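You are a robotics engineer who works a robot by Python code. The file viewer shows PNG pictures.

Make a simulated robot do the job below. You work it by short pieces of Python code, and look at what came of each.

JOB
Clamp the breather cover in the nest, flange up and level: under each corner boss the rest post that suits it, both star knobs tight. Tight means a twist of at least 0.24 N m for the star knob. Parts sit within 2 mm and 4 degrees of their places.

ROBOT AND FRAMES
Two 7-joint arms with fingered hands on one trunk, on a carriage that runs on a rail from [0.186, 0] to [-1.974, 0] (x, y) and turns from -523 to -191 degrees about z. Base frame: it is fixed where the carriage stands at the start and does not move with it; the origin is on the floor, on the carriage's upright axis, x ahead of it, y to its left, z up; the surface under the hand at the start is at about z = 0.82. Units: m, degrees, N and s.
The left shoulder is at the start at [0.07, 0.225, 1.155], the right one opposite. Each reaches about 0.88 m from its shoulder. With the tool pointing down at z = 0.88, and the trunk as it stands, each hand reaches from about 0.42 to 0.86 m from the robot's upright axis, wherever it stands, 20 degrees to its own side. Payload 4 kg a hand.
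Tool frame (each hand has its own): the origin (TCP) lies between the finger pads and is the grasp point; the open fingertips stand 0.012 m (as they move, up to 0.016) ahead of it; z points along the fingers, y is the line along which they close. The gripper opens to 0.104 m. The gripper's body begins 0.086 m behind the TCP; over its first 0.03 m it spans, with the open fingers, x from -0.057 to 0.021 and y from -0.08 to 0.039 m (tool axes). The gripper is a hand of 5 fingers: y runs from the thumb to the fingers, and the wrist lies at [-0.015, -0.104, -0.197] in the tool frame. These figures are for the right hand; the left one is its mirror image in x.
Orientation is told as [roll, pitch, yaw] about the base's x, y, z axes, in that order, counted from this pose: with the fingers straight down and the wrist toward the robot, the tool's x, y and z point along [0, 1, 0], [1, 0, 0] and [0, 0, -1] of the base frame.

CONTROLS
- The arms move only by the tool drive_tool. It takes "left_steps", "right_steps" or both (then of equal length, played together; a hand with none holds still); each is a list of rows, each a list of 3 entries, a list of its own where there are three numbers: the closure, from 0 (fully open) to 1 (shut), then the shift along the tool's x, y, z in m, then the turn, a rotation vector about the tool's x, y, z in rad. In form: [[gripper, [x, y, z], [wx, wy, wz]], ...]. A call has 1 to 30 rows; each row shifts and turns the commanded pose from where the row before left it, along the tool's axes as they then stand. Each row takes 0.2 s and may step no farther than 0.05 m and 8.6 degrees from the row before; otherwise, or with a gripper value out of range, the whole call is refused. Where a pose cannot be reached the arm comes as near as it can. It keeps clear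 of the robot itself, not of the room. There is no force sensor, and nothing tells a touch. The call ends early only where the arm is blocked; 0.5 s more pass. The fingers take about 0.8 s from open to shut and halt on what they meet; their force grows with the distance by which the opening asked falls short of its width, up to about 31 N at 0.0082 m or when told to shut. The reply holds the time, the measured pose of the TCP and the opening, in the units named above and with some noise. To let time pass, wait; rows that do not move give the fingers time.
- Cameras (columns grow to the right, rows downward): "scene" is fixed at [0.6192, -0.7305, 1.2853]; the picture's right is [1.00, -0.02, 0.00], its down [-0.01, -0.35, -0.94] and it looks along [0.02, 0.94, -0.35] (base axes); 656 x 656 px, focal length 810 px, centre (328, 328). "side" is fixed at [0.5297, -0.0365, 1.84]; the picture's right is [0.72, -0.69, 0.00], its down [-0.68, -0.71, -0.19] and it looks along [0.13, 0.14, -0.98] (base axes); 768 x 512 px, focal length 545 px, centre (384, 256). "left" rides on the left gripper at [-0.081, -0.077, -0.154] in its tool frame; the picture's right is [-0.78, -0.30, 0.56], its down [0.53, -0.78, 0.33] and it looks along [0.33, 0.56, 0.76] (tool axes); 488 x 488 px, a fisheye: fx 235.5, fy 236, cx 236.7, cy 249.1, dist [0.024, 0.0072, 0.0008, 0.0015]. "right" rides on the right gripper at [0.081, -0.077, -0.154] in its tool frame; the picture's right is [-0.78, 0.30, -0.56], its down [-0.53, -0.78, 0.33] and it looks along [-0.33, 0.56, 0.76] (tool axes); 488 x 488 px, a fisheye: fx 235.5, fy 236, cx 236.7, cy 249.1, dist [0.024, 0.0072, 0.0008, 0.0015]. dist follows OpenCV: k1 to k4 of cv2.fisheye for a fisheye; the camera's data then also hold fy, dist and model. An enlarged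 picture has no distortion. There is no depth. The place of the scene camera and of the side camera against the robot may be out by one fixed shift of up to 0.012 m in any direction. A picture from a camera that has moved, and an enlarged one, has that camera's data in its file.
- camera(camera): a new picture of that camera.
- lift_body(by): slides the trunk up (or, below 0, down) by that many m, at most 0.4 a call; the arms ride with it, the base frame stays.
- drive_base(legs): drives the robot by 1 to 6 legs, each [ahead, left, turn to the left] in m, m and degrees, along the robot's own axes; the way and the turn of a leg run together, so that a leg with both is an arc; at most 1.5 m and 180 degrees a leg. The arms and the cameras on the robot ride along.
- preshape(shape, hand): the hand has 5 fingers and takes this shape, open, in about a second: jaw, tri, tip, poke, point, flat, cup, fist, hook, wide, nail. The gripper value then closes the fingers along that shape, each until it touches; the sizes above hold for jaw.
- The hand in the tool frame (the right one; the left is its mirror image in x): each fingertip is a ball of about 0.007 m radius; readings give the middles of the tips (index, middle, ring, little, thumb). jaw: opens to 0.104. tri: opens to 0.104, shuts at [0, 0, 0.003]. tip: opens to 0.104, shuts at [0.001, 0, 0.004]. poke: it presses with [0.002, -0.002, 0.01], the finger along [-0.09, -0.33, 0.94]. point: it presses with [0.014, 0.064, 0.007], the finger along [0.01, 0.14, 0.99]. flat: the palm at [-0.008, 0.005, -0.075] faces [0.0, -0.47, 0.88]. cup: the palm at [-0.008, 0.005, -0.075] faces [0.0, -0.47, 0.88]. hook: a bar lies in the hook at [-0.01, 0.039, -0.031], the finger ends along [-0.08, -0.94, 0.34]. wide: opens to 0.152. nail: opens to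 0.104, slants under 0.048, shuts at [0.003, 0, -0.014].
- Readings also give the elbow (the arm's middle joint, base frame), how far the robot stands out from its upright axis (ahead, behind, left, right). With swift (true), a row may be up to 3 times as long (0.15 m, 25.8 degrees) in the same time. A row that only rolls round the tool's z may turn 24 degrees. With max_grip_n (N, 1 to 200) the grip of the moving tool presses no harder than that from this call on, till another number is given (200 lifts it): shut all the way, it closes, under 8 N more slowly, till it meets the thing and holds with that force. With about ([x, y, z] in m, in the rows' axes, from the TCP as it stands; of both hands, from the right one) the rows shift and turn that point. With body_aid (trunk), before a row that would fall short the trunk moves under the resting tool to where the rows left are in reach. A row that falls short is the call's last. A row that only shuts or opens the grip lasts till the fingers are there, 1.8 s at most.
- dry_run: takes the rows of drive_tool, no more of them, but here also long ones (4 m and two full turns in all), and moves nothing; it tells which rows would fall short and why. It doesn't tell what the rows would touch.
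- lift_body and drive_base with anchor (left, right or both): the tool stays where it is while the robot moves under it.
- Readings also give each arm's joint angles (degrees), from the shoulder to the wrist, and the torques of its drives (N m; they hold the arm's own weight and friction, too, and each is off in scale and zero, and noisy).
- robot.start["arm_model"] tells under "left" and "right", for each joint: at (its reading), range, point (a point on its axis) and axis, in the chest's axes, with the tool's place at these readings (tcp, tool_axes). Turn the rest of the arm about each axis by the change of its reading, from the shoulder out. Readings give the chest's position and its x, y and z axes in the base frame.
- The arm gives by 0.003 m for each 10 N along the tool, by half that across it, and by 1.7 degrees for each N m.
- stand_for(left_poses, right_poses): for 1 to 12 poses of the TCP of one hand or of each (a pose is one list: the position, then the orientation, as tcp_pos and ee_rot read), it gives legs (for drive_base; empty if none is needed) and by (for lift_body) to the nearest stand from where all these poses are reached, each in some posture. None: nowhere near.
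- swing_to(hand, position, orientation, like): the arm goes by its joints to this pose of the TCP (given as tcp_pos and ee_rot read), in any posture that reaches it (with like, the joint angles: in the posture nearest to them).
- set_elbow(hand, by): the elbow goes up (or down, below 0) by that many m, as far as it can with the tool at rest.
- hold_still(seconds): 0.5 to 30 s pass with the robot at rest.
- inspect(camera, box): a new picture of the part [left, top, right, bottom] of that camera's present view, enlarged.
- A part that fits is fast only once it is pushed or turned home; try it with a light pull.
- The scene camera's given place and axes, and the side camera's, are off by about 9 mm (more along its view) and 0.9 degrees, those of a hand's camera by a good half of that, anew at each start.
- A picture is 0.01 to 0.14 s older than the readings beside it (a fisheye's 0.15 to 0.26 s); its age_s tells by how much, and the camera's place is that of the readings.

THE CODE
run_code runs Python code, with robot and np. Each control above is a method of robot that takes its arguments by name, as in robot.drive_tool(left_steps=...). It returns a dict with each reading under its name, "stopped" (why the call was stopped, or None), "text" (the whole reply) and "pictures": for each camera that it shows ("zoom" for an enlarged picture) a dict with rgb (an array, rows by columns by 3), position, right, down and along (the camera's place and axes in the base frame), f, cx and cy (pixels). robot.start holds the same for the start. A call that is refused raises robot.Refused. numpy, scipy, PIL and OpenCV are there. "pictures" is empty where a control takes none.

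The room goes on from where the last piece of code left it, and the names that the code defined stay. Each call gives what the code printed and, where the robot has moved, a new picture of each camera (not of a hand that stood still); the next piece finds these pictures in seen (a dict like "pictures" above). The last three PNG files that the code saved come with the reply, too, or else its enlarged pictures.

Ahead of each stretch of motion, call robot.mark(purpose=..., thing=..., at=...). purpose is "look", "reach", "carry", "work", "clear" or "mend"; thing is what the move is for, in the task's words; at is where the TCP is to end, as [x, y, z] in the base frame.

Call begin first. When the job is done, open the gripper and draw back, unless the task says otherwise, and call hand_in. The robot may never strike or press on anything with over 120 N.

Request:
begin()

```text
The code runs in /workdir/runs/start0.
clock: 0.0
left_tcp_pos: [0.5783, 0.2509, 1.1435]
left_ee_rot: [0.0, 0.0, 0.0]
left_finger_gap: 0.1037
left_shape: jaw
left_fingertips: [[-0.0053, 0.0578, 0.0035], [0.0114, 0.0586, 0.0043], [0.0284, 0.06, 0.0002], [0.0429, 0.057, -0.0182], [-0.0004, -0.0587, 0.002]]
left_joint angles: [77.5, 41.3, -37.0, 102.0, 57.0, -109.3, 37.9]
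left_joint torques: [14.07, 1.12, 5.88, 1.3, -0.36, 0.79, -0.04]
left_elbow: [0.33, 0.4389, 1.1119]
right_tcp_pos: [0.6072, -0.1487, 1.1834]
right_ee_rot: [0.0, 0.1, 0.0]
right_finger_gap: 0.1038
right_shape: jaw
right_fingertips: [[0.0066, 0.0579, 0.0031], [-0.0112, 0.0588, 0.0044], [-0.0284, 0.0595, 0.0002], [-0.0428, 0.0574, -0.0191], [0.0005, -0.058, 0.002]]
right_joint angles: [97.2, 32.0, -60.1, 90.8, -115.3, 102.2, -130.6]
right_joint torques: [17.41, 1.11, 4.71, 0.56, -0.51, -0.78, -0.19]
right_elbow: [0.3643, -0.3913, 1.2031]
trunk travel left (down, up): [-0.65, 0.29]
robot x, y, heading: [-0.0023, -0.0041, -0.2]
stands out: [0.683, 2.194, 0.522, 0.47]
chest position: [-0.0007, -0.0002, 1.1545]
chest axes: [[1.0, 0.0, 0.0], [0.0, 1.0, 0.0], [0.0, 0.0, 1.0]]
at 0 s; pictures: scene, right, left, side
```

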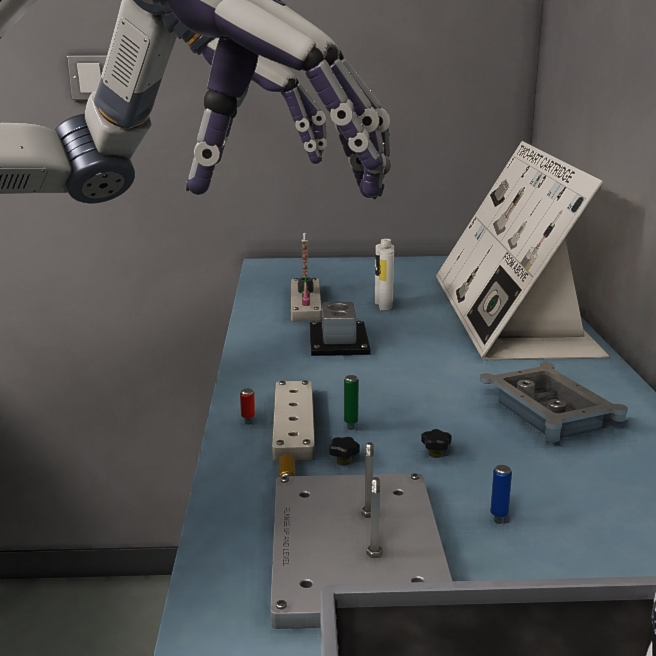

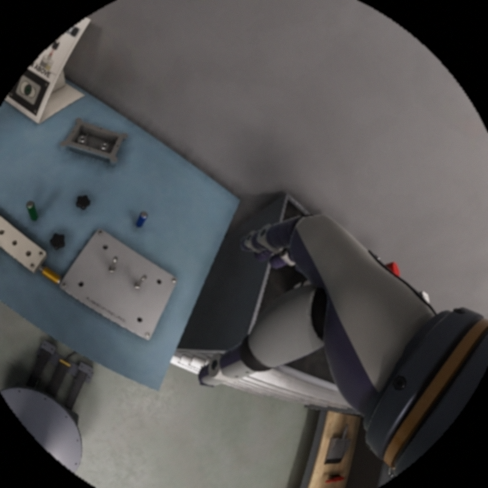

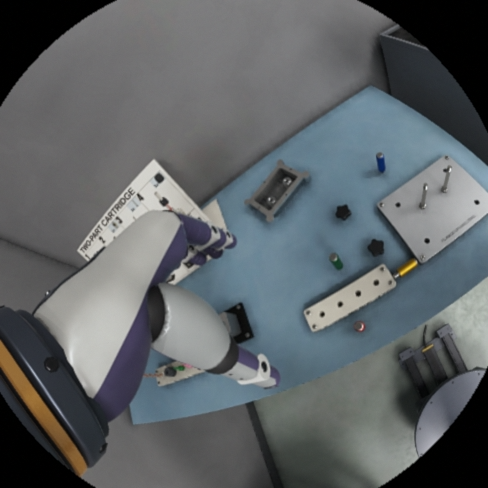

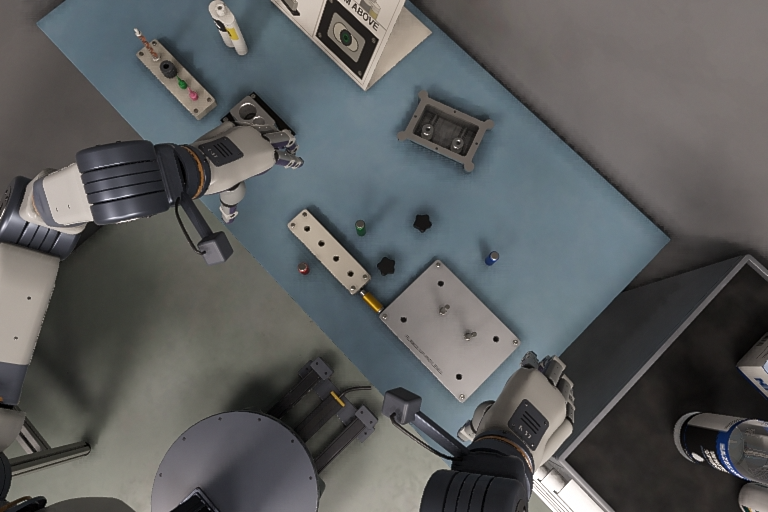

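```python
import json
print(robot.start.keys())
print(robot.start['arm_model'])
for k,v in robot.start['pictures'].items():
    print(k,{a:b for a,b in v.items() if a!='rgb'})
z1=robot.inspect(camera='scene',box=[470,340,640,470])
z2=robot.inspect(camera='side',box=[385,75,505,185])
z3=robot.inspect(camera='scene',box=[220,360,470,640])
```

```text
dict_keys(['stopped', 'text', 'clock', 'left_tcp_pos', 'left_ee_rot', 'left_finger_gap', 'left_shape', 'left_fingertips', 'left_joint angles', 'left_joint torques', 'left_elbow', 'right_tcp_pos', 'right_ee_rot', 'right_finger_gap', 'right_shape', 'right_fingertips', 'right_joint angles', 'right_joint torques', 'right_elbow', 'trunk travel left (down, up)', 'robot x, y, heading', 'stands out', 'chest position', 'chest axes', 'pictures', 'arm_model'])
{'left': {'at': [77.46, 41.3, -37.0, 102.02, 56.95, -109.3, 37.86], 'range': [[-66.0, 170.0], [-23.0, 147.0], [-147.0, 147.0], [2.0, 144.0], [-164.0, 164.0], [-115.0, 115.0], [-172.0, 172.0]], 'point': [[0.07, 0.155, 0.0], [0.07, 0.225, 0.0], [0.1448, 0.2923, -0.0166], [0.3305, 0.4403, -0.0416], [0.3878, 0.392, 0.031], [0.474, 0.2659, 0.186], [0.5071, 0.2659, 0.1421]], 'axis': [[0.0, -1.0, 0.0], [0.2171, 0.0, 0.9761], [-0.7334, -0.66, 0.1631], [0.3838, -0.6, -0.7019], [-0.3961, 0.5797, -0.7121], [-0.4899, -0.7893, -0.3701], [-0.602, -0.0007, 0.7985]], 'slides': [False, False, False, False, False, False, False], 'tcp': [0.5785, 0.251, -0.0113], 'tool_axes': [[-0.0002, 1.0, 0.0007], [1.0, 0.0002, 0.0003], [0.0003, 0.0007, -1.0]]}, 'right': {'at': [97.25, 32.02, -60.06, 90.82, -115.29, 102.2, -130.58], 'range': [[-66.0, 170.0], [-23.0, 147.0], [-147.0, 147.0], [2.0, 144.0], [-164.0, 164.0], [-115.0, 115.0], [-172.0, 172.0]], 'point': [[0.07, -0.155, 0.0], [0.07, -0.225, 0.0], [0.1558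, -0.2791, 0.0109], [0.3638, -0.3906, 0.0474], [0.4197, -0.325, 0.1062], [0.5025, -0.1635, 0.2262], [0.5356, -0.1635, 0.1823]], 'axis': [[0.0, -1.0, 0.0], [0.1262, 0.0, -0.992], [0.8411, -0.5302, 0.107], [-0.3719, -0.4232, 0.8262], [0.3807, 0.7422, 0.5515], [-0.6066, 0.6506, -0.4569], [0.6017, 0.0002, -0.7987]], 'slides': [False, False, False, False, False, False, False], 'tcp': [0.607, -0.1484, 0.029], 'tool_axes': [[0.0, 1.0, 0.0002], [1.0, 0.0, -0.0001], [-0.0001, 0.0002, -1.0]]}}
scene {'position': array([ 0.6192, -0.7305,  1.2853]), 'right': array([ 0.9998, -0.0185,  0.    ]), 'down': array([-0.0064, -0.3474, -0.9377]), 'along': array([ 0.0173,  0.9375, -0.3475]), 'f': 810.5, 'cx': 328.0, 'cy': 328.0, 'age_s': 0.077}
right {'position': array([ 0.5316, -0.0681,  1.3382]), 'right': array([ 0.297 , -0.7754,  0.5572]), 'down': array([-0.777 , -0.5354, -0.331 ]), 'along': array([ 0.555 , -0.3346, -0.7616]), 'f': 235.5, 'cx': 236.7, 'cy': 249.1, 'fy': 236.0, 'dist': array([0.024 , 0.0072, 0.0008, 0.0015]), 'model': 'fisheye', 'age_s': 0.205}
left {'position': array([0.5029, 0.1699, 1.299 ]), 'right': array([-0.2957, -0.7762, -0.5569]), 'down': array([-0.7763,  0.535 , -0.3335]), 'along': array([ 0.5568,  0.3336, -0.7607]), 'f': 235.5, 'cx': 236.7, 'cy': 249.1, 'fy': 236.0, 'dist': array([0.024 , 0.0072, 0.0008, 0.0015]), 'model': 'fisheye', 'age_s': 0.221}
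side {'position': array([ 0.5297, -0.0365,  1.84  ]), 'right': array([ 0.7214, -0.6925,  0.    ]), 'down': array([-0.6793, -0.7076, -0.1946]), 'along': array([ 0.1347,  0.1404, -0.9809]), 'f': 544.8, 'cx': 384.0, 'cy': 256.0, 'age_s': 0.083}
at 0 s; pictures: 002_zoom.png, 003_zoom.png, 004_zoom.png
```

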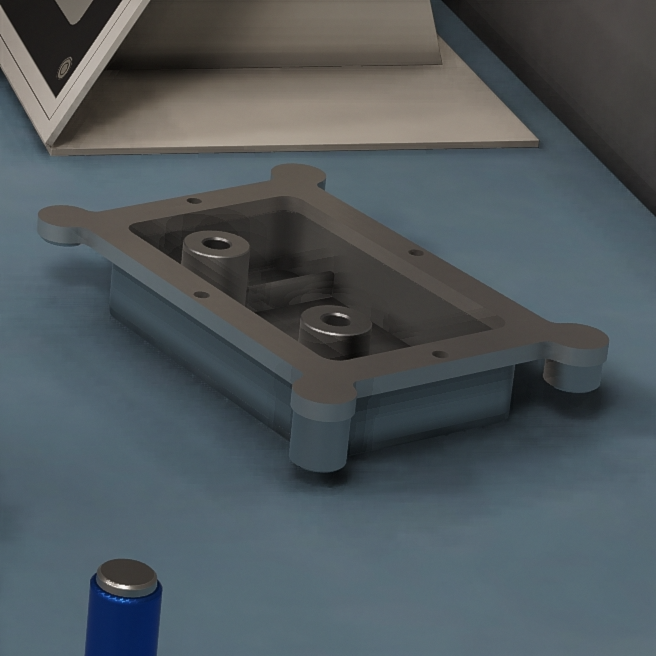

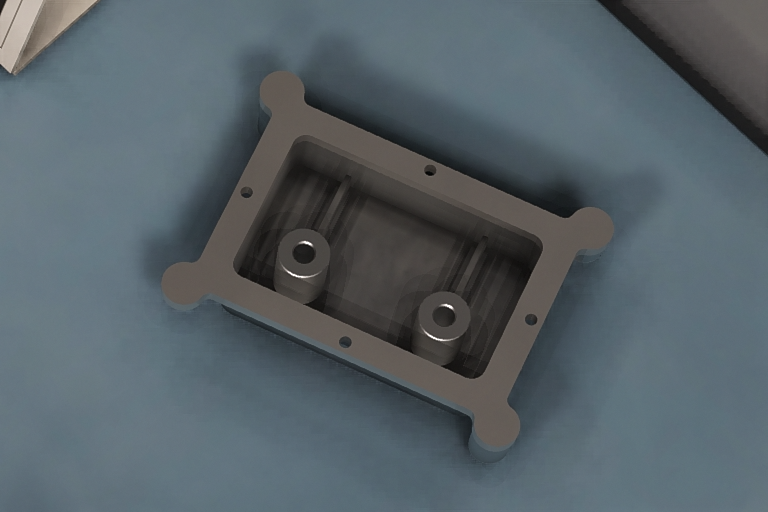

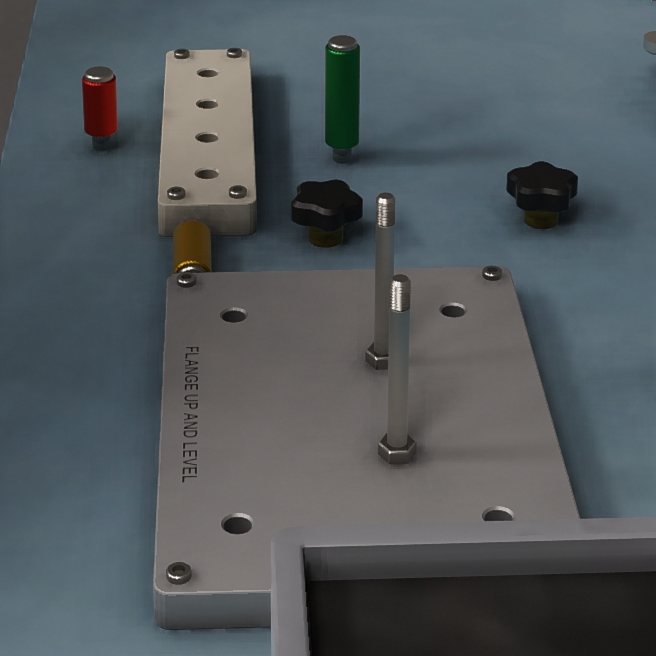

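```python
Z={}
Z['side_cover']=z2['pictures']['zoom']; Z['scene_cover']=z1['pictures']['zoom']; Z['scene_all']=z3['pictures']['zoom']
print({a:b for a,b in Z['side_cover'].items() if a!='rgb'})
Z['side_nest']=robot.inspect(camera='side',box=[350,245,560,410])['pictures']['zoom']
Z['side_y']=robot.inspect(camera='side',box=[330,250,420,330])['pictures']['zoom']
Z['side_posts']=robot.inspect(camera='side',box=[280,190,510,300])['pictures']['zoom']
for k in Z: print(k,Z[k]['rgb'].shape,{a:b for a,b in Z[k].items() if a!='rgb'})
```

```text
{'position': array([ 0.5297, -0.0365,  1.84  ]), 'right': array([ 0.7214, -0.6925,  0.    ]), 'down': array([-0.6793, -0.7076, -0.1946]), 'along': array([ 0.1347,  0.1404, -0.9809]), 'f': 2535.7, 'cx': 100.1, 'cy': 842.5, 'age_s': 0.083}
side_cover (512, 768, 3) {'position': array([ 0.5297, -0.0365,  1.84  ]), 'right': array([ 0.7214, -0.6925,  0.    ]), 'down': array([-0.6793, -0.7076, -0.1946]), 'along': array([ 0.1347,  0.1404, -0.9809]), 'f': 2535.7, 'cx': 100.1, 'cy': 842.5, 'age_s': 0.083}
scene_cover (656, 656, 3) {'position': array([ 0.6192, -0.7305,  1.2853]), 'right': array([ 0.9998, -0.0185,  0.    ]), 'down': array([-0.0064, -0.3474, -0.9377]), 'along': array([ 0.0173,  0.9375, -0.3475]), 'f': 3127.6, 'cx': -548.0, 'cy': 30.9, 'age_s': 0.077}
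scene_all (656, 656, 3) {'position': array([ 0.6192, -0.7305,  1.2853]), 'right': array([ 0.9998, -0.0185,  0.    ]), 'down': array([-0.0064, -0.3474, -0.9377]), 'along': array([ 0.0173,  0.9375, -0.3475]), 'f': 1898.9, 'cx': 288.2, 'cy': -75.0, 'age_s': 0.077}
side_nest (512, 768, 3) {'position': array([ 0.5297, -0.0365,  1.84  ]), 'right': array([ 0.7214, -0.6925,  0.    ]), 'down': array([-0.6793, -0.7076, -0.1946]), 'along': array([ 0.1347,  0.1404, -0.9809]), 'f': 1690.4, 'cx': 163.7, 'cy': 34.1, 'age_s': 0.083}
side_y (512, 768, 3) {'position': array([ 0.5297, -0.0365,  1.84  ]), 'right': array([ 0.7214, -0.6925,  0.    ]), 'down': array([-0.6793, -0.7076, -0.1946]), 'along': array([ 0.1347,  0.1404, -0.9809]), 'f': 3486.5, 'cx': 441.6, 'cy': 38.4, 'age_s': 0.083}
side_posts (512, 768, 3) {'position': array([ 0.5297, -0.0365,  1.84  ]), 'right': array([ 0.7214, -0.6925,  0.    ]), 'down': array([-0.6793, -0.7076, -0.1946]), 'along': array([ 0.1347,  0.1404, -0.9809]), 'f': 1819.1, 'cx': 347.3, 'cy': 292.7, 'age_s': 0.083}
at 0 s; pictures: 005_zoom.png, 006_zoom.png, 007_zoom.png
```

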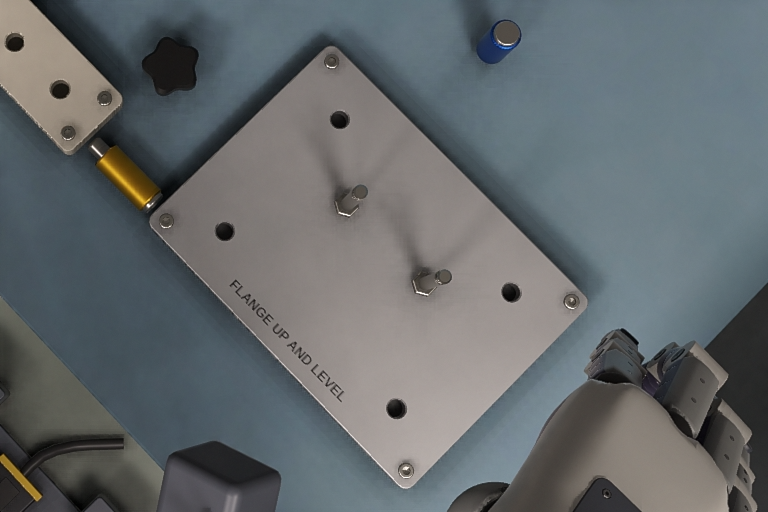

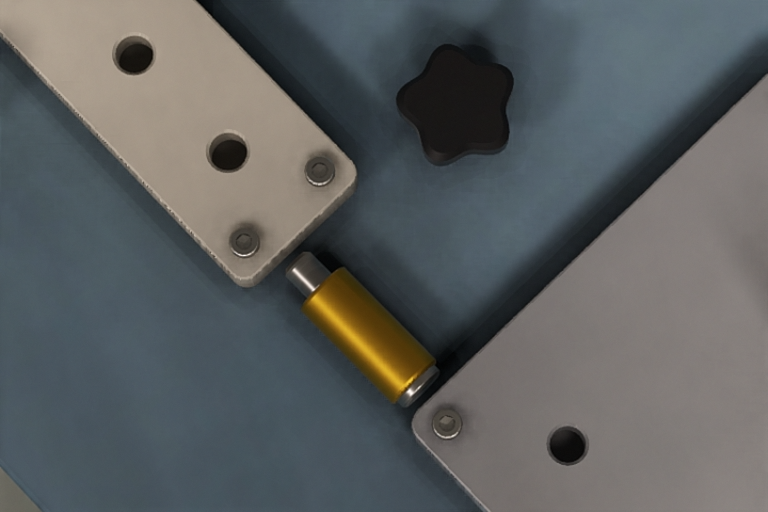

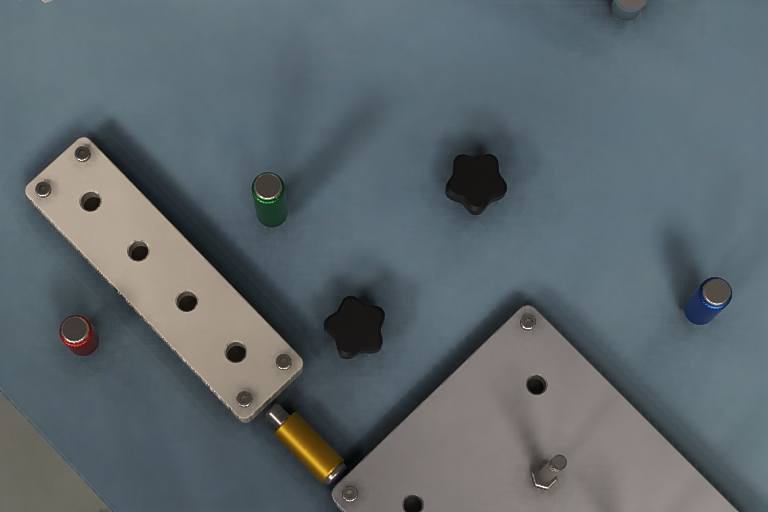

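```python
from PIL import Image
import cv2
def zoom(cam,box,name=None):
    p=robot.inspect(camera=cam,box=[int(b) for b in box])['pictures']['zoom']
    if name: Z[name]=p
    return p
zoom('scene',[220,370,330,480],'sc_red')
zoom('scene',[310,365,420,475],'sc_green')
zoom('scene',[415,420,525,530],'sc_blue')
```

```text
at 0 s; pictures: 008_zoom.png, 009_zoom.png, 010_zoom.png
```

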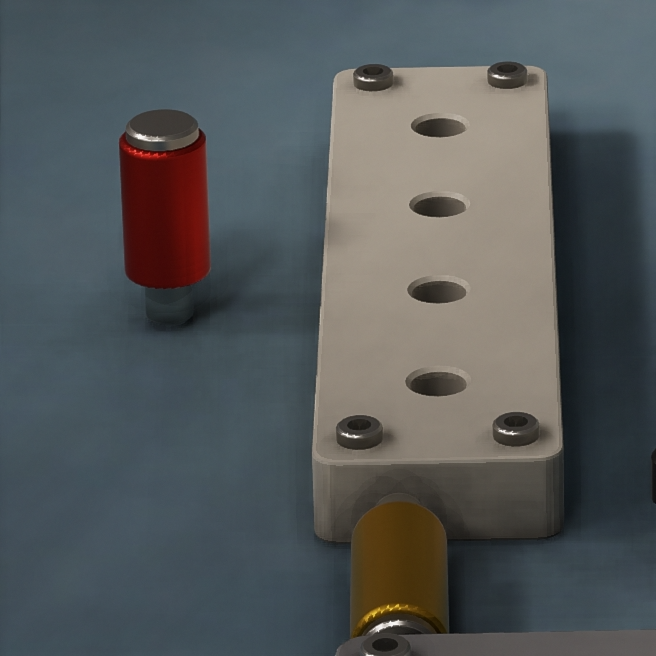

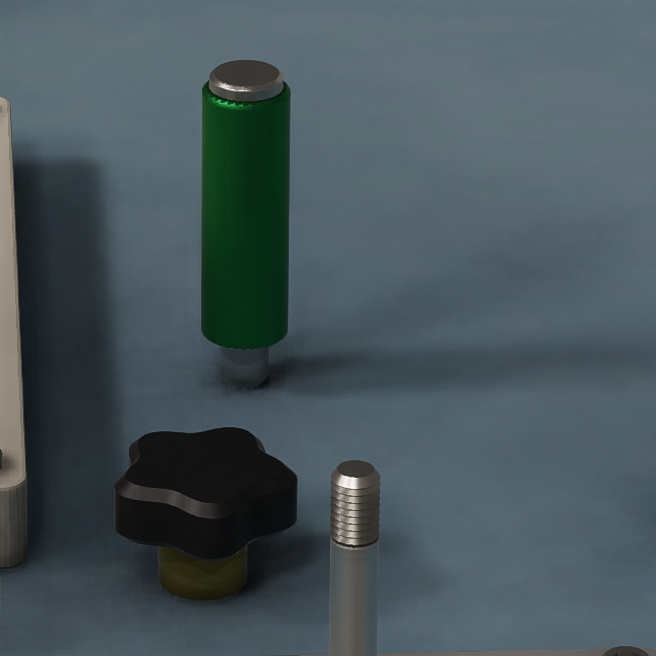

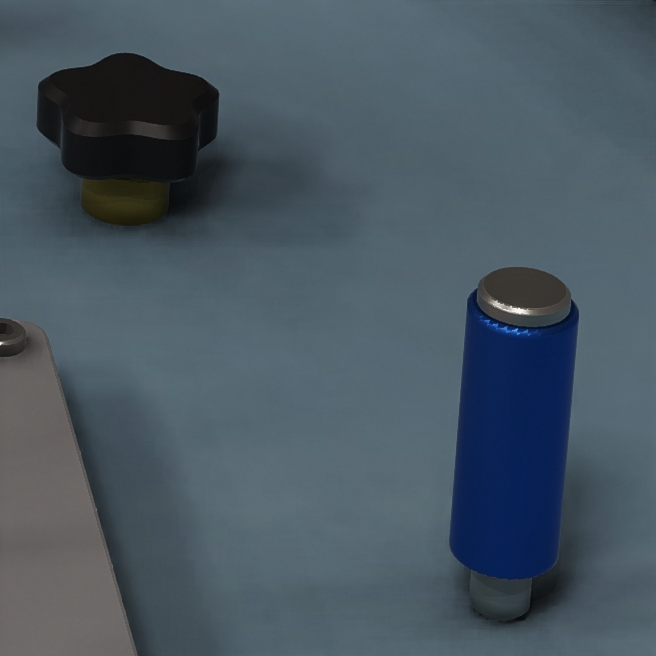

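```python
zoom('scene',[315,440,440,565],'sc_studs')
zoom('scene',[470,345,580,455],'sc_cov1')
zoom('scene',[530,350,640,460],'sc_cov2')
```

```text
at 0 s; pictures: 011_zoom.png, 012_zoom.png, 013_zoom.png
```

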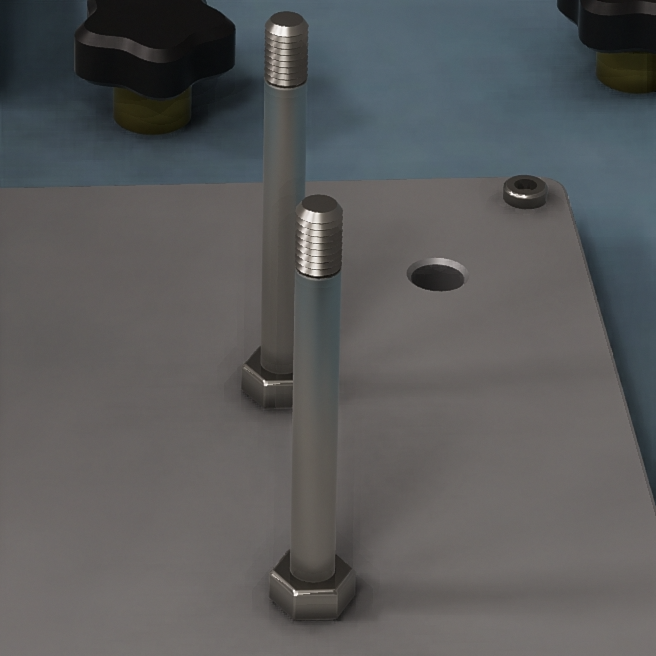

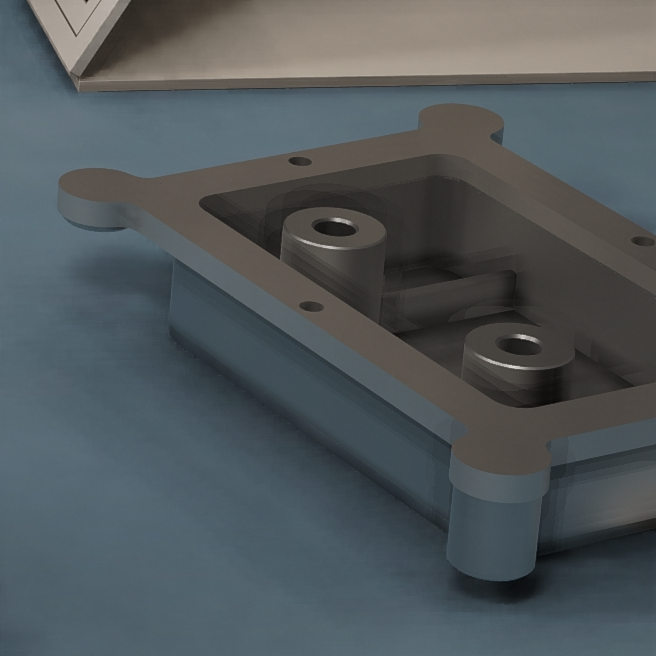

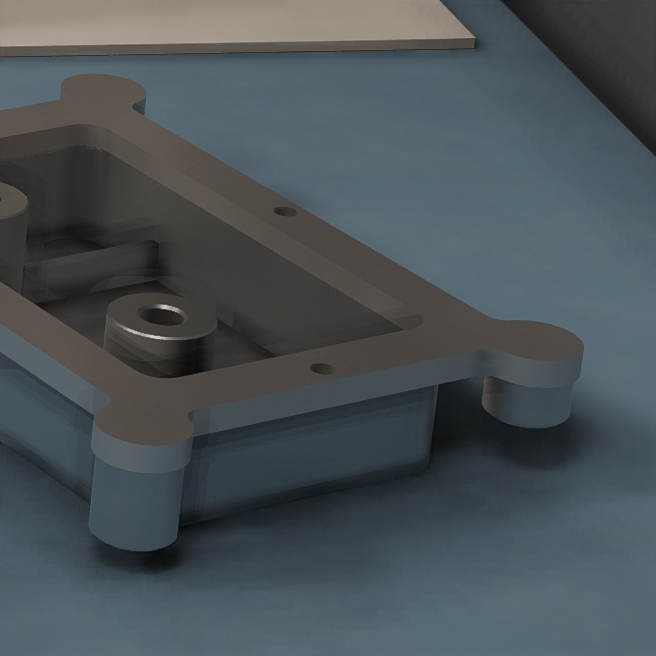

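```python
zoom('left',[238,150,320,232],'l_cov')
zoom('right',[55,100,137,182],'r_cov')
zoom('right',[50,220,185,355],'r_nest')
for k in ['l_cov','r_cov','r_nest']: print(k,Z[k]['rgb'].shape,{a:b for a,b in Z[k].items() if a!='rgb'})
```

```text
l_cov (488, 488, 3) {'position': array([0.5029, 0.1699, 1.299 ]), 'right': array([-0.2957, -0.7762, -0.5569]), 'down': array([-0.7763,  0.535 , -0.3335]), 'along': array([ 0.5568,  0.3336, -0.7607]), 'f': 1248.6, 'cx': -3.2, 'cy': 578.1, 'age_s': 0.221}
r_cov (488, 488, 3) {'position': array([ 0.5316, -0.0681,  1.3382]), 'right': array([ 0.297 , -0.7754,  0.5572]), 'down': array([-0.777 , -0.5354, -0.331 ]), 'along': array([ 0.555 , -0.3346, -0.7616]), 'f': 736.5, 'cx': 827.0, 'cy': 696.2, 'age_s': 0.205}
r_nest (488, 488, 3) {'position': array([ 0.5316, -0.0681,  1.3382]), 'right': array([ 0.297 , -0.7754,  0.5572]), 'down': array([-0.777 , -0.5354, -0.331 ]), 'along': array([ 0.555 , -0.3346, -0.7616]), 'f': 575.0, 'cx': 616.6, 'cy': 113.7, 'age_s': 0.205}
at 0 s; pictures: 014_zoom.png, 015_zoom.png, 016_zoom.png
```

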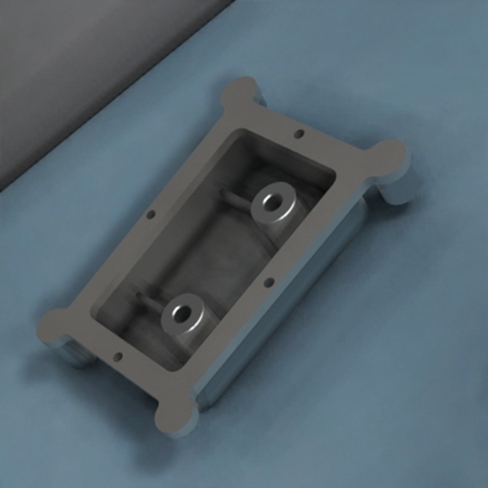

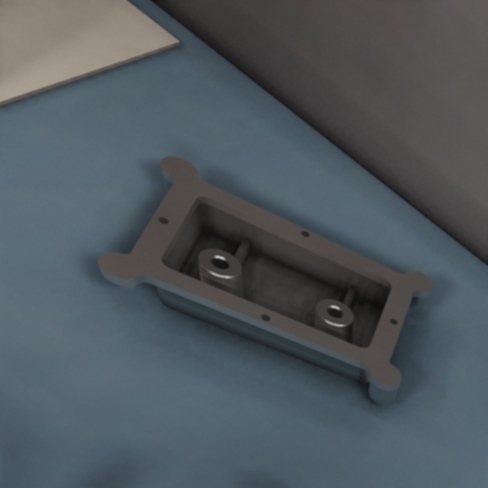

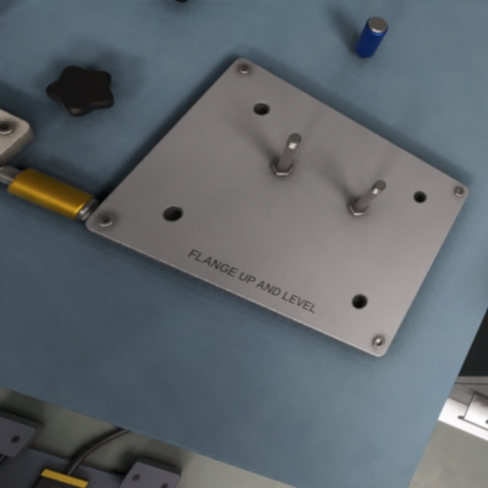

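```python
zoom('left',[365,140,488,270],'l_nest')
zoom('left',[295,235,425,345],'l_rack')
zoom('right',[0,185,110,295],'r_rack')
for k in ['l_nest','l_rack','r_rack']: print(k,Z[k]['rgb'].shape,{a:b for a,b in Z[k].items() if a!='rgb'})
```

```text
l_nest (488, 488, 3) {'position': array([0.5029, 0.1699, 1.299 ]), 'right': array([-0.2957, -0.7762, -0.5569]), 'down': array([-0.7763,  0.535 , -0.3335]), 'along': array([ 0.5568,  0.3336, -0.7607]), 'f': 388.6, 'cx': -234.2, 'cy': 373.2, 'age_s': 0.221}
l_rack (488, 488, 3) {'position': array([0.5029, 0.1699, 1.299 ]), 'right': array([-0.2957, -0.7762, -0.5569]), 'down': array([-0.7763,  0.535 , -0.3335]), 'along': array([ 0.5568,  0.3336, -0.7607]), 'f': 596.9, 'cx': -150.9, 'cy': 104.0, 'age_s': 0.221}
r_rack (488, 488, 3) {'position': array([ 0.5316, -0.0681,  1.3382]), 'right': array([ 0.297 , -0.7754,  0.5572]), 'down': array([-0.777 , -0.5354, -0.331 ]), 'along': array([ 0.555 , -0.3346, -0.7616]), 'f': 522.2, 'cx': 796.6, 'cy': 275.7, 'age_s': 0.205}
at 0 s; pictures: 017_zoom.png, 018_zoom.png, 019_zoom.png
```

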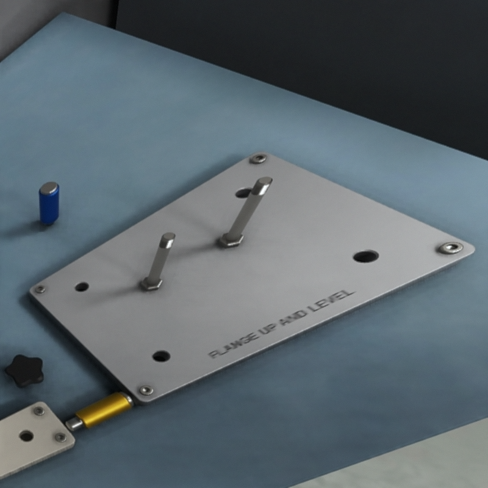

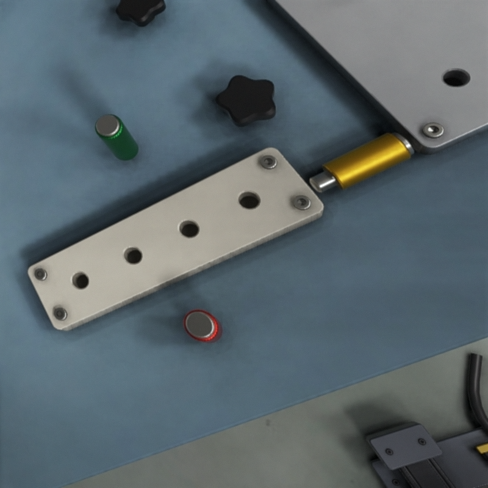

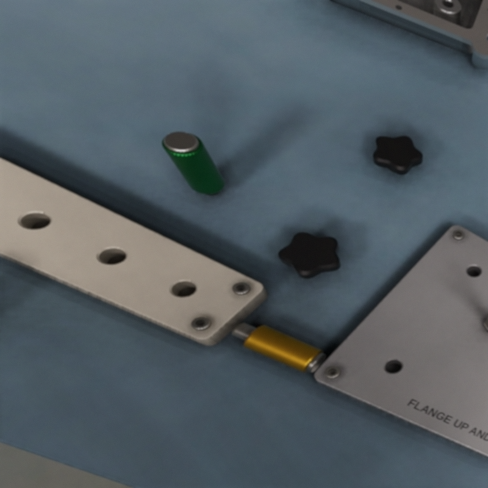

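```python
from scipy.spatial.transform import Rotation as Rot
from scipy.optimize import least_squares
np.set_printoptions(precision=4,suppress=True,linewidth=160)
def camof(n):
    if n.startswith('side'): return 'side'
    if n.startswith('sc'): return 'scene'
    if n.startswith('l_'): return 'left'
    return 'right'
OBS={
'Hnl':{'side_nest':(225,231),'scene_all':(233,315),'r_nest':(173,213.5),'l_nest':(161,356),'l_rack':(456,77),'r_rack':(393.5,366),'side_y':(567,445)},
'Hfl':{'side_nest':(340,119),'scene_all':(453,310),'r_nest':(261,108.5),'l_nest':(82,287),'r_rack':(474,271),'sc_studs':(437.5,274),'side_posts':(537,384)},
'Hnr':{'side_nest':(396.5,408.5),'scene_all':(237,523),'r_nest':(360,301),'l_nest':(365,256)},
'Hfr':{'side_nest':(511.5,292),'scene_all':(498,515),'r_nest':(420,197)},
'Sl':{'side_nest':(360,191),'sc_studs':(287,19),'sc_green':(356,468),'r_nest':(295,137),'l_nest':(169,236)},
'Sr':{'side_nest':(444,276),'sc_studs':(319,203),'r_nest':(380,184),'l_nest':(265,181)},
'Bnl':{'side_nest':(166,220.5),'scene_all':(186,277),'r_nest':(106,219),'l_nest':(145,390),'l_rack':(433,129),'r_rack':(333,372),'side_y':(447,423)},
'Bfl':{'side_nest':(331.5,61),'scene_all':(492,270),'r_nest':(244,68),'l_nest':(40,289),'r_rack':(458,234),'sc_studs':(525,185)},
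'Bnr':{'side_nest':(406,470),'scene_all':(178.5,570),'r_nest':(379,341),'l_nest':(451,247)},
'Bfr':{'side_nest':(571.5,301),'r_nest':(460,190),'l_nest':(258,158)},
'R1':{'side_posts':(91,201.5),'sc_red':(439,125),'l_rack':(81,280)},
'R2':{'side_posts':(138.5,251),'sc_red':(439,204),'l_rack':(133,255.5),'r_rack':(35,220)},
'R3':{'side_posts':(187,301),'sc_red':(438.5,289),'l_rack':(189,229),'r_rack':(111.5,256),'side_y':(133.5,55)},
'R4':{'side_posts':(235.5,352),'sc_red':(438,381),'l_rack':(249,200.5),'r_rack':(184,289),'side_y':(227.5,152)},
'red':{'side_posts':(75.5,329),'sc_red':(162,124),'l_rack':(200,325)},
'green':{'side_posts':(267.5,185),'sc_green':(246,74),'l_rack':(108,125),'r_rack':(181,141)},
'blue':{'side_posts':(716,291.5),'sc_blue':(524,287),'r_nest':(377,24),'l_nest':(49,187),'side_nest':(507,33)},
'cT1':{'side_cover':(304,252),'sc_cov1':(334,227),'l_cov':(182,314),'r_cov':(220,264)},
'cT2':{'side_cover':(444,315),'sc_cov1':(520,345),'sc_cov2':(161,315),'l_cov':(273.5,202),'r_cov':(334.5,312)},
'ch_l':{'side_cover':(246.5,192),'sc_cov1':(300,161),'l_cov':(117.5,357),'r_cov':(163.5,220)},
'ch_r':{'side_cover':(531,319.5),'sc_cov2':(322,368.5),'l_cov':(299.5,133.5),'r_cov':(393.5,321.5)},
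'ch_f':{'side_cover':(430,170),'sc_cov2':(285,211),'sc_cov1':(643,241),'l_cov':(151,214.5),'r_cov':(305,233.5)},
'ch_n':{'side_cover':(345.5,342),'sc_cov1':(311,306.5),'l_cov':(269,282.5),'r_cov':(266,317.5)},
'cb_nl':{'side_cover':(184,283),'sc_cov1':(97,183)},
'cb_fl':{'side_cover':(281.5,93),'sc_cov1':(461,120),'sc_cov2':(103,91)},
'cb_nr':{'side_cover':(496.5,426),'sc_cov1':(501,447),'sc_cov2':(143,418)},
'cb_fr':{'side_cover':(591,229),'sc_cov2':(536,342)},
}
CAL={c:np.zeros(6) for c in ['scene','side','left','right']}
def campose(p,cal):
    R=np.array([p['right'],p['down'],p['along']]).T
    u,s,vt=np.linalg.svd(R); R=u@vt
    return np.array(p['position'])+R@cal[:3], R@Rot.from_rotvec(cal[3:]).as_matrix()
def proj(p,X,cal):
    c,R=campose(p,cal)
    q=(np.atleast_2d(X)-c)@R
    if p.get('model')=='fisheye':
        r=np.hypot(q[:,0],q[:,1]); th=np.arctan2(r,q[:,2]); k=p['dist']
        td=th*(1+k[0]*th**2+k[1]*th**4+k[2]*th**6+k[3]*th**8)
        uv=np.c_[p['f']*td*q[:,0]/r+p['cx'],p['fy']*td*q[:,1]/r+p['cy']]
    else:
        uv=np.c_[p['f']*q[:,0]/q[:,2]+p['cx'],p['f']*q[:,1]/q[:,2]+p['cy']]
    return uv if np.ndim(X)>1 else uv[0]
def ray(p,uv,cal):
    c,R=campose(p,cal)
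    if p.get('model')=='fisheye':
        a=(uv[0]-p['cx'])/p['f']; b=(uv[1]-p['cy'])/p['fy']; td=np.hypot(a,b); th=td; k=p['dist']
        for i in range(20): th=td/(1+k[0]*th**2+k[1]*th**4+k[2]*th**6+k[3]*th**8)
        d=np.array([np.sin(th)*a/td,np.sin(th)*b/td,np.cos(th)])
    else:
        d=np.array([(uv[0]-p['cx'])/p['f'],(uv[1]-p['cy'])/p['f'],1.])
    d=R@d
    return c,d/np.linalg.norm(d)
def tri(obs,cal=None):
    cal=cal or CAL
    A=np.zeros((3,3));b=np.zeros(3)
    for n,uv in obs.items():
        c,d=ray(Z[n],uv,cal[camof(n)]); M=np.eye(3)-np.outer(d,d); A+=M;b+=M@c
    return np.linalg.solve(A,b)
def onz(n,uv,z):
    c,d=ray(Z[n],uv,CAL[camof(n)]); return c+d*(z-c[2])/d[2]
cams=['scene','side','left','right']
def BA(extra=None,verbose=True):
    global PT
    names=list(OBS)
    x0=np.r_[np.concatenate([CAL[c] for c in cams]),np.concatenate([tri(OBS[n]) for n in names])]
    def res(x):
        cal={c:x[6*i:6*i+6] for i,c in enumerate(cams)}
        P={n:x[24+3*i:27+3*i] for i,n in enumerate(names)}
        r=[]
        for n in names:
            for im,uv in OBS[n].items():
                r+=list((proj(Z[im],P[n],cal[camof(im)])-np.array(uv))/0.8)
        for c in cams:
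            s=1 if c in('scene','side') else 0.55
            r+=list(cal[c][:3]/(np.array([.007,.007,.010])*s))+list(cal[c][3:]/(np.radians(.55)*s))
        for grp in (['Hnl','Hfl','Hnr','Hfr'],['Bnl','Bfl','Bnr','Bfr'],['R1','R2','R3','R4'],['ch_l','ch_r','ch_f','ch_n'],['Sl','Sr']):
            zs=np.array([P[g][2] for g in grp]); r+=list((zs-zs.mean())/0.0002)
        if extra: r+=list(extra(cal,P))
        return np.array(r)
    s=least_squares(res,x0,loss='soft_l1',x_scale=1e-3)
    for i,c in enumerate(cams): CAL[c]=s.x[6*i:6*i+6]
    PT={n:s.x[24+3*i:27+3*i] for i,n in enumerate(names)}
    if verbose:
        print('cost',s.cost,len(s.fun))
        for c in cams: print(c,CAL[c][:3]*1000,np.degrees(CAL[c][3:]))
        for n in names:
            e=[np.linalg.norm(proj(Z[im],PT[n],CAL[camof(im)])-np.array(uv)) for im,uv in OBS[n].items()]
            print(n,PT[n],np.round(e,1))
BA()
```

```text
cost 27.200856841073396 272
scene [-6.6312  1.2807  5.9895] [0.1177 0.8558 0.6554]
side [-0.7597 -2.5685 -3.9247] [ 0.1623 -0.1664  0.0998]
left [-0.6321 -1.023   4.7283] [ 0.0665 -0.3254 -0.2052]
right [ 1.5957  1.3952 -0.596 ] [ 0.6842 -0.0773  0.0018]
Hnl [0.6125 0.0028 0.8308] [0.4 0.4 0.2 0.2 0.8 0.2 0.4]
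Hfl [0.7098 0.0027 0.8307] [0.3 0.3 0.6 0.5 0.2 0.2 0.4]
Hnr [ 0.6126 -0.141   0.8308] [0.2 0.3 0.2 0.2]
Hfr [ 0.7097 -0.1408  0.8308] [0.4 0.5 0.7]
Sl [ 0.6757 -0.0364  0.9094] [0.4 0.4 0.4 0.3 0.5]
Sr [ 0.6756 -0.1011  0.9094] [0.1 0.1 0.5 0.7]
Bnl [0.5915 0.0314 0.8333] [0.2 0.7 0.1 1.1 0.7 0.7 0.2]
Bfl [0.7311 0.0315 0.8333] [0.1 0.1 0.3 0.3 0.2 0.1]
Bnr [ 0.5915 -0.1692  0.8333] [0.4 0.4 0.9 0.3]
Bfr [ 0.7315 -0.1688  0.8333] [0.6 0.8 0.3]
R1 [0.6003 0.2548 0.8328] [0.2 0.3 0.3]
R2 [0.6004 0.2146 0.8327] [0.4 0.1 0.2 0.4]
R3 [0.6003 0.174  0.8327] [0.3 0.7 0.4 0.7 0.8]
R4 [0.6004 0.1335 0.8327] [0.3 0.7 0.6 0.4 0.4]
red [0.5432 0.1995 0.8597] [1.  0.2 0.2]
green [0.6719 0.1796 0.8839] [1.3 0.3 0.4 0.2]
blue [ 0.808  -0.0306  0.8757] [0.3 0.1 0.7 0.5 0.4]
cT1 [0.9047 0.2355 0.8463] [0.9 0.3 0.2 1.2]
cT2 [0.9272 0.1746 0.8462] [0.6 0.5 0.6 0.8 0.4]
ch_l [0.9066 0.2718 0.8463] [0.3 0.2 0.4 0.5]
ch_r [0.952  0.148  0.8463] [0.3 0.1 0.3 0.3]
ch_f [0.9697 0.2248 0.8463] [0.1 0.1 0.2 0.2 0.2]
ch_n [0.889  0.195  0.8463] [0.5 0.4 0.3 0.6]
cb_nl [0.858  0.2608 0.8468] [2.1 0.6]
cb_fl [0.9498 0.2937 0.8462] [0.9 0.5 0.4]
cb_nr [0.9081 0.1247 0.848 ] [1.7 0.5 0.4]
cb_fr [1.     0.1589 0.8459] [0.8 0.3]
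at 0 s; pictures: none, as the robot has not moved
```

```python
def circ(c,r,n=72):
    t=np.linspace(0,2*np.pi,n); return np.c_[c[0]+r*np.cos(t),c[1]+r*np.sin(t),np.full(n,c[2])]
def P(n,X): return proj(Z[n],np.array(X,float),CAL[camof(n)])
from scipy.optimize import brentq
def z_from_front(n,xy,r,row):
    return brentq(lambda z: P(n,circ([xy[0],xy[1],z],r))[:,1].max()-row,0.7,1.0)
def dia(n,X,px):
    c,R=campose(Z[n],CAL[camof(n)]); return px*((np.array(X)-c)@R[:,2])/Z[n]['f']
print('post dia',dia('sc_green',PT['green'],88),dia('sc_red',PT['red'],87),'peg',dia('sc_green',PT['green']-[0,0,.06],48),dia('sc_blue',PT['blue']-[0,0,.055],60))
print('hole',dia('sc_studs',PT['Hfl'],62),dia('sc_studs',PT['Hfl'],51),'stud',dia('sc_studs',PT['Sr'],47),dia('sc_studs',PT['Sr'],32),'tube hole',dia('sc_cov1',PT['cT1'],42),'tube',dia('sc_cov1',PT['cT1'],104))
for nm,n,rb,rp in [('red','sc_red',288,327),('green','sc_green',348,388),('blue','sc_blue',578,620)]:
    print(nm,PT[nm][2],'shoulder',z_from_front(n,PT[nm],.008,rb),'foot',z_from_front(n,PT[nm],.0037,rp))
print('thread start',z_from_front('sc_studs',PT['Sr'],.004,277))
zt=0.8463
cb={}
cb['nl']=onz('side_cover',(184,283),zt);cb['fl']=onz('side_cover',(281.5,93),zt);cb['nr']=onz('side_cover',(496.5,426),zt);cb['fr']=onz('side_cover',(591,229),zt)
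print(cb, 'ear dia',dia('sc_cov2',cb['nr'],100),dia('sc_cov2',cb['nr'],91))
print('ear under',z_from_front('sc_cov2',cb['nr'],.0095,473))
print('nr',z_from_front('sc_cov2',cb['nr'],.0085,551),'fr',z_from_front('sc_cov2',cb['fr'],.0085,428),'nl',z_from_front('sc_cov1',cb['nl'],.0085,232))
def overlay(n,curves,fn,scale=2,crop=None):
    im=cv2.resize(np.ascontiguousarray(Z[n]['rgb']),None,fx=scale,fy=scale,interpolation=cv2.INTER_CUBIC)
    for cv_,col in curves:
        uv=(P(n,cv_))*scale
        cv2.polylines(im,[np.round(uv*16).astype(np.int32)],False,col,1,cv2.LINE_AA,4)
    if crop: im=im[crop[1]*scale:crop[3]*scale,crop[0]*scale:crop[2]*scale]
    Image.fromarray(im).save(fn)
cur=[]
for k in cb:
    cur.append((circ(cb[k],.0095),(255,255,0)))
for k,L in dict(nl=.007,fr=.015,fl=.023,nr=.031).items():
    cur.append((circ(cb[k]-[0,0,L],.0085),(255,0,0)))
overlay('l_cov',cur,'o1.png')
overlay('side_cover',cur,'o2.png')
```

```text
post dia 0.01798839073415453 0.018196514461975077 peg 0.010017765969626549 0.010143781027517534
hole 0.012270389701246455 0.010093385076831761 stud 0.0079132435213698 0.0053877402698688 tube hole 0.00921893256076755 tube 0.022827833007614883
red 0.8596872816397718 shoulder 0.8255696301850088 foot 0.8142447318383192
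green 0.8838778974706762 shoulder 0.8255332174253125 foot 0.8140507899659623
blue 0.8757222435904735 shoulder 0.8249650514842789 foot 0.8138703234630252
thread start 0.8974632956417032
{'nl': array([0.859 , 0.2606, 0.8463]), 'fl': array([0.9494, 0.2937, 0.8463]), 'nr': array([0.9081, 0.1252, 0.8463]), 'fr': array([0.9995, 0.1589, 0.8463])} ear dia 0.019813002714926493 0.018029832470583106
ear under 0.8404195235655827
nr 0.8226349170510023 fr 0.8305919042659905 nl 0.8386065556896452
at 0 s; pictures: o1.png, o2.png
```

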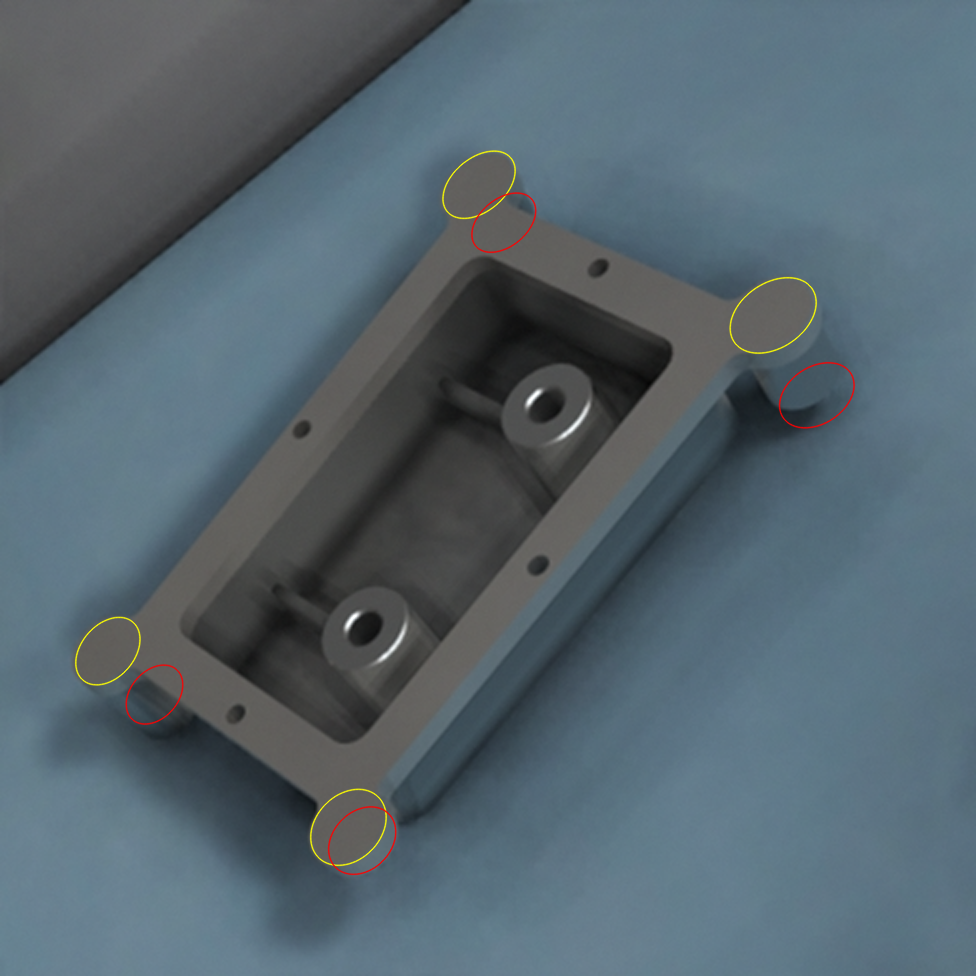

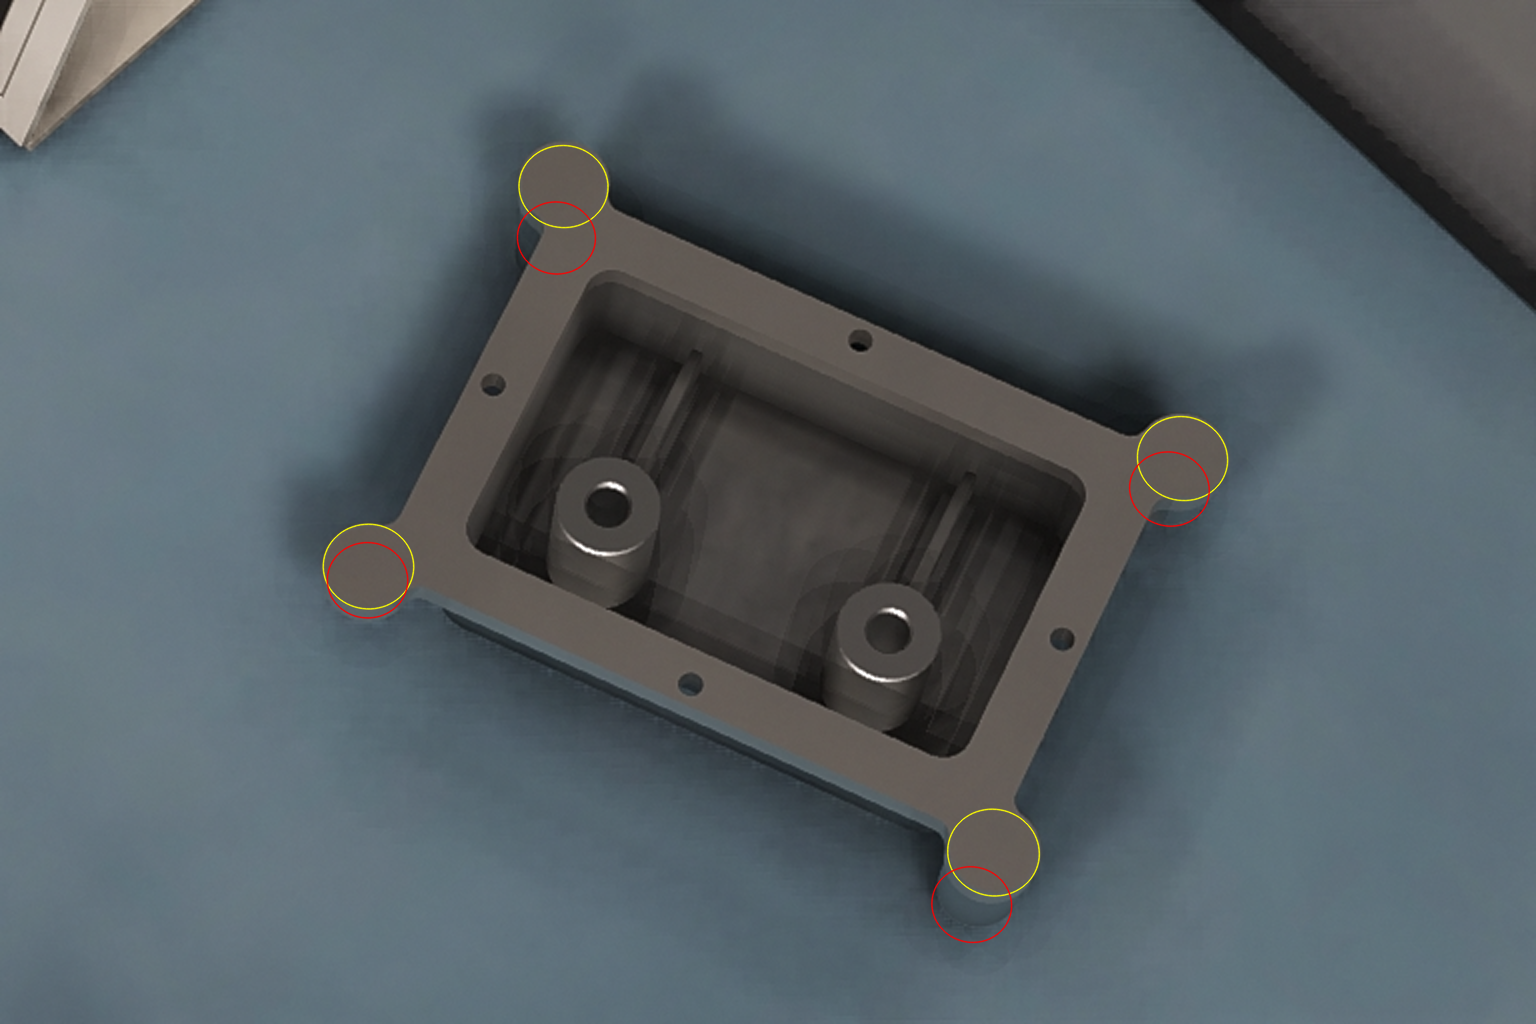

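```python
cur=[]
for k in cb: cur.append((circ(cb[k],.010),(255,255,0)))
for k,L in dict(nl=.008,fr=.016,fl=.032,nr=.024).items():
    cur.append((circ(cb[k]-[0,0,L],.009),(255,0,0)))
overlay('l_cov',cur,'o1.png')
ZT=0.8142
# yellow
ya=onz('side_y',(297,263),ZT+.009); yb=onz('side_y',(420,389),ZT+.009)
s1=onz('side_y',(301,309),ZT+.009); s2=onz('side_y',(346,268),ZT+.009)
e1=onz('side_y',(393,403),ZT+.009); e2=onz('side_y',(438,361),ZT+.009)
print('yellow',ya,yb,np.linalg.norm(ya-yb),(s1+s2)/2,(e1+e2)/2,np.linalg.norm((s1+s2)/2-yb))
zoom('side',[360,245,410,285],'side_k1'); zoom('side',[398,202,448,242],'side_k2')
Image.fromarray(np.vstack([Z['side_k1']['rgb'],Z['side_k2']['rgb']])).point(lambda v:int(255*(v/255)**0.6)).save('o2.png')
```

```text
yellow [0.593  0.0966 0.8232] [0.5934 0.0446 0.8232] 0.051976539566601164 [0.5934 0.0857 0.8232] [0.5938 0.047  0.8232] 0.0410664770860045
at 0 s; pictures: o1.png, o2.png
```

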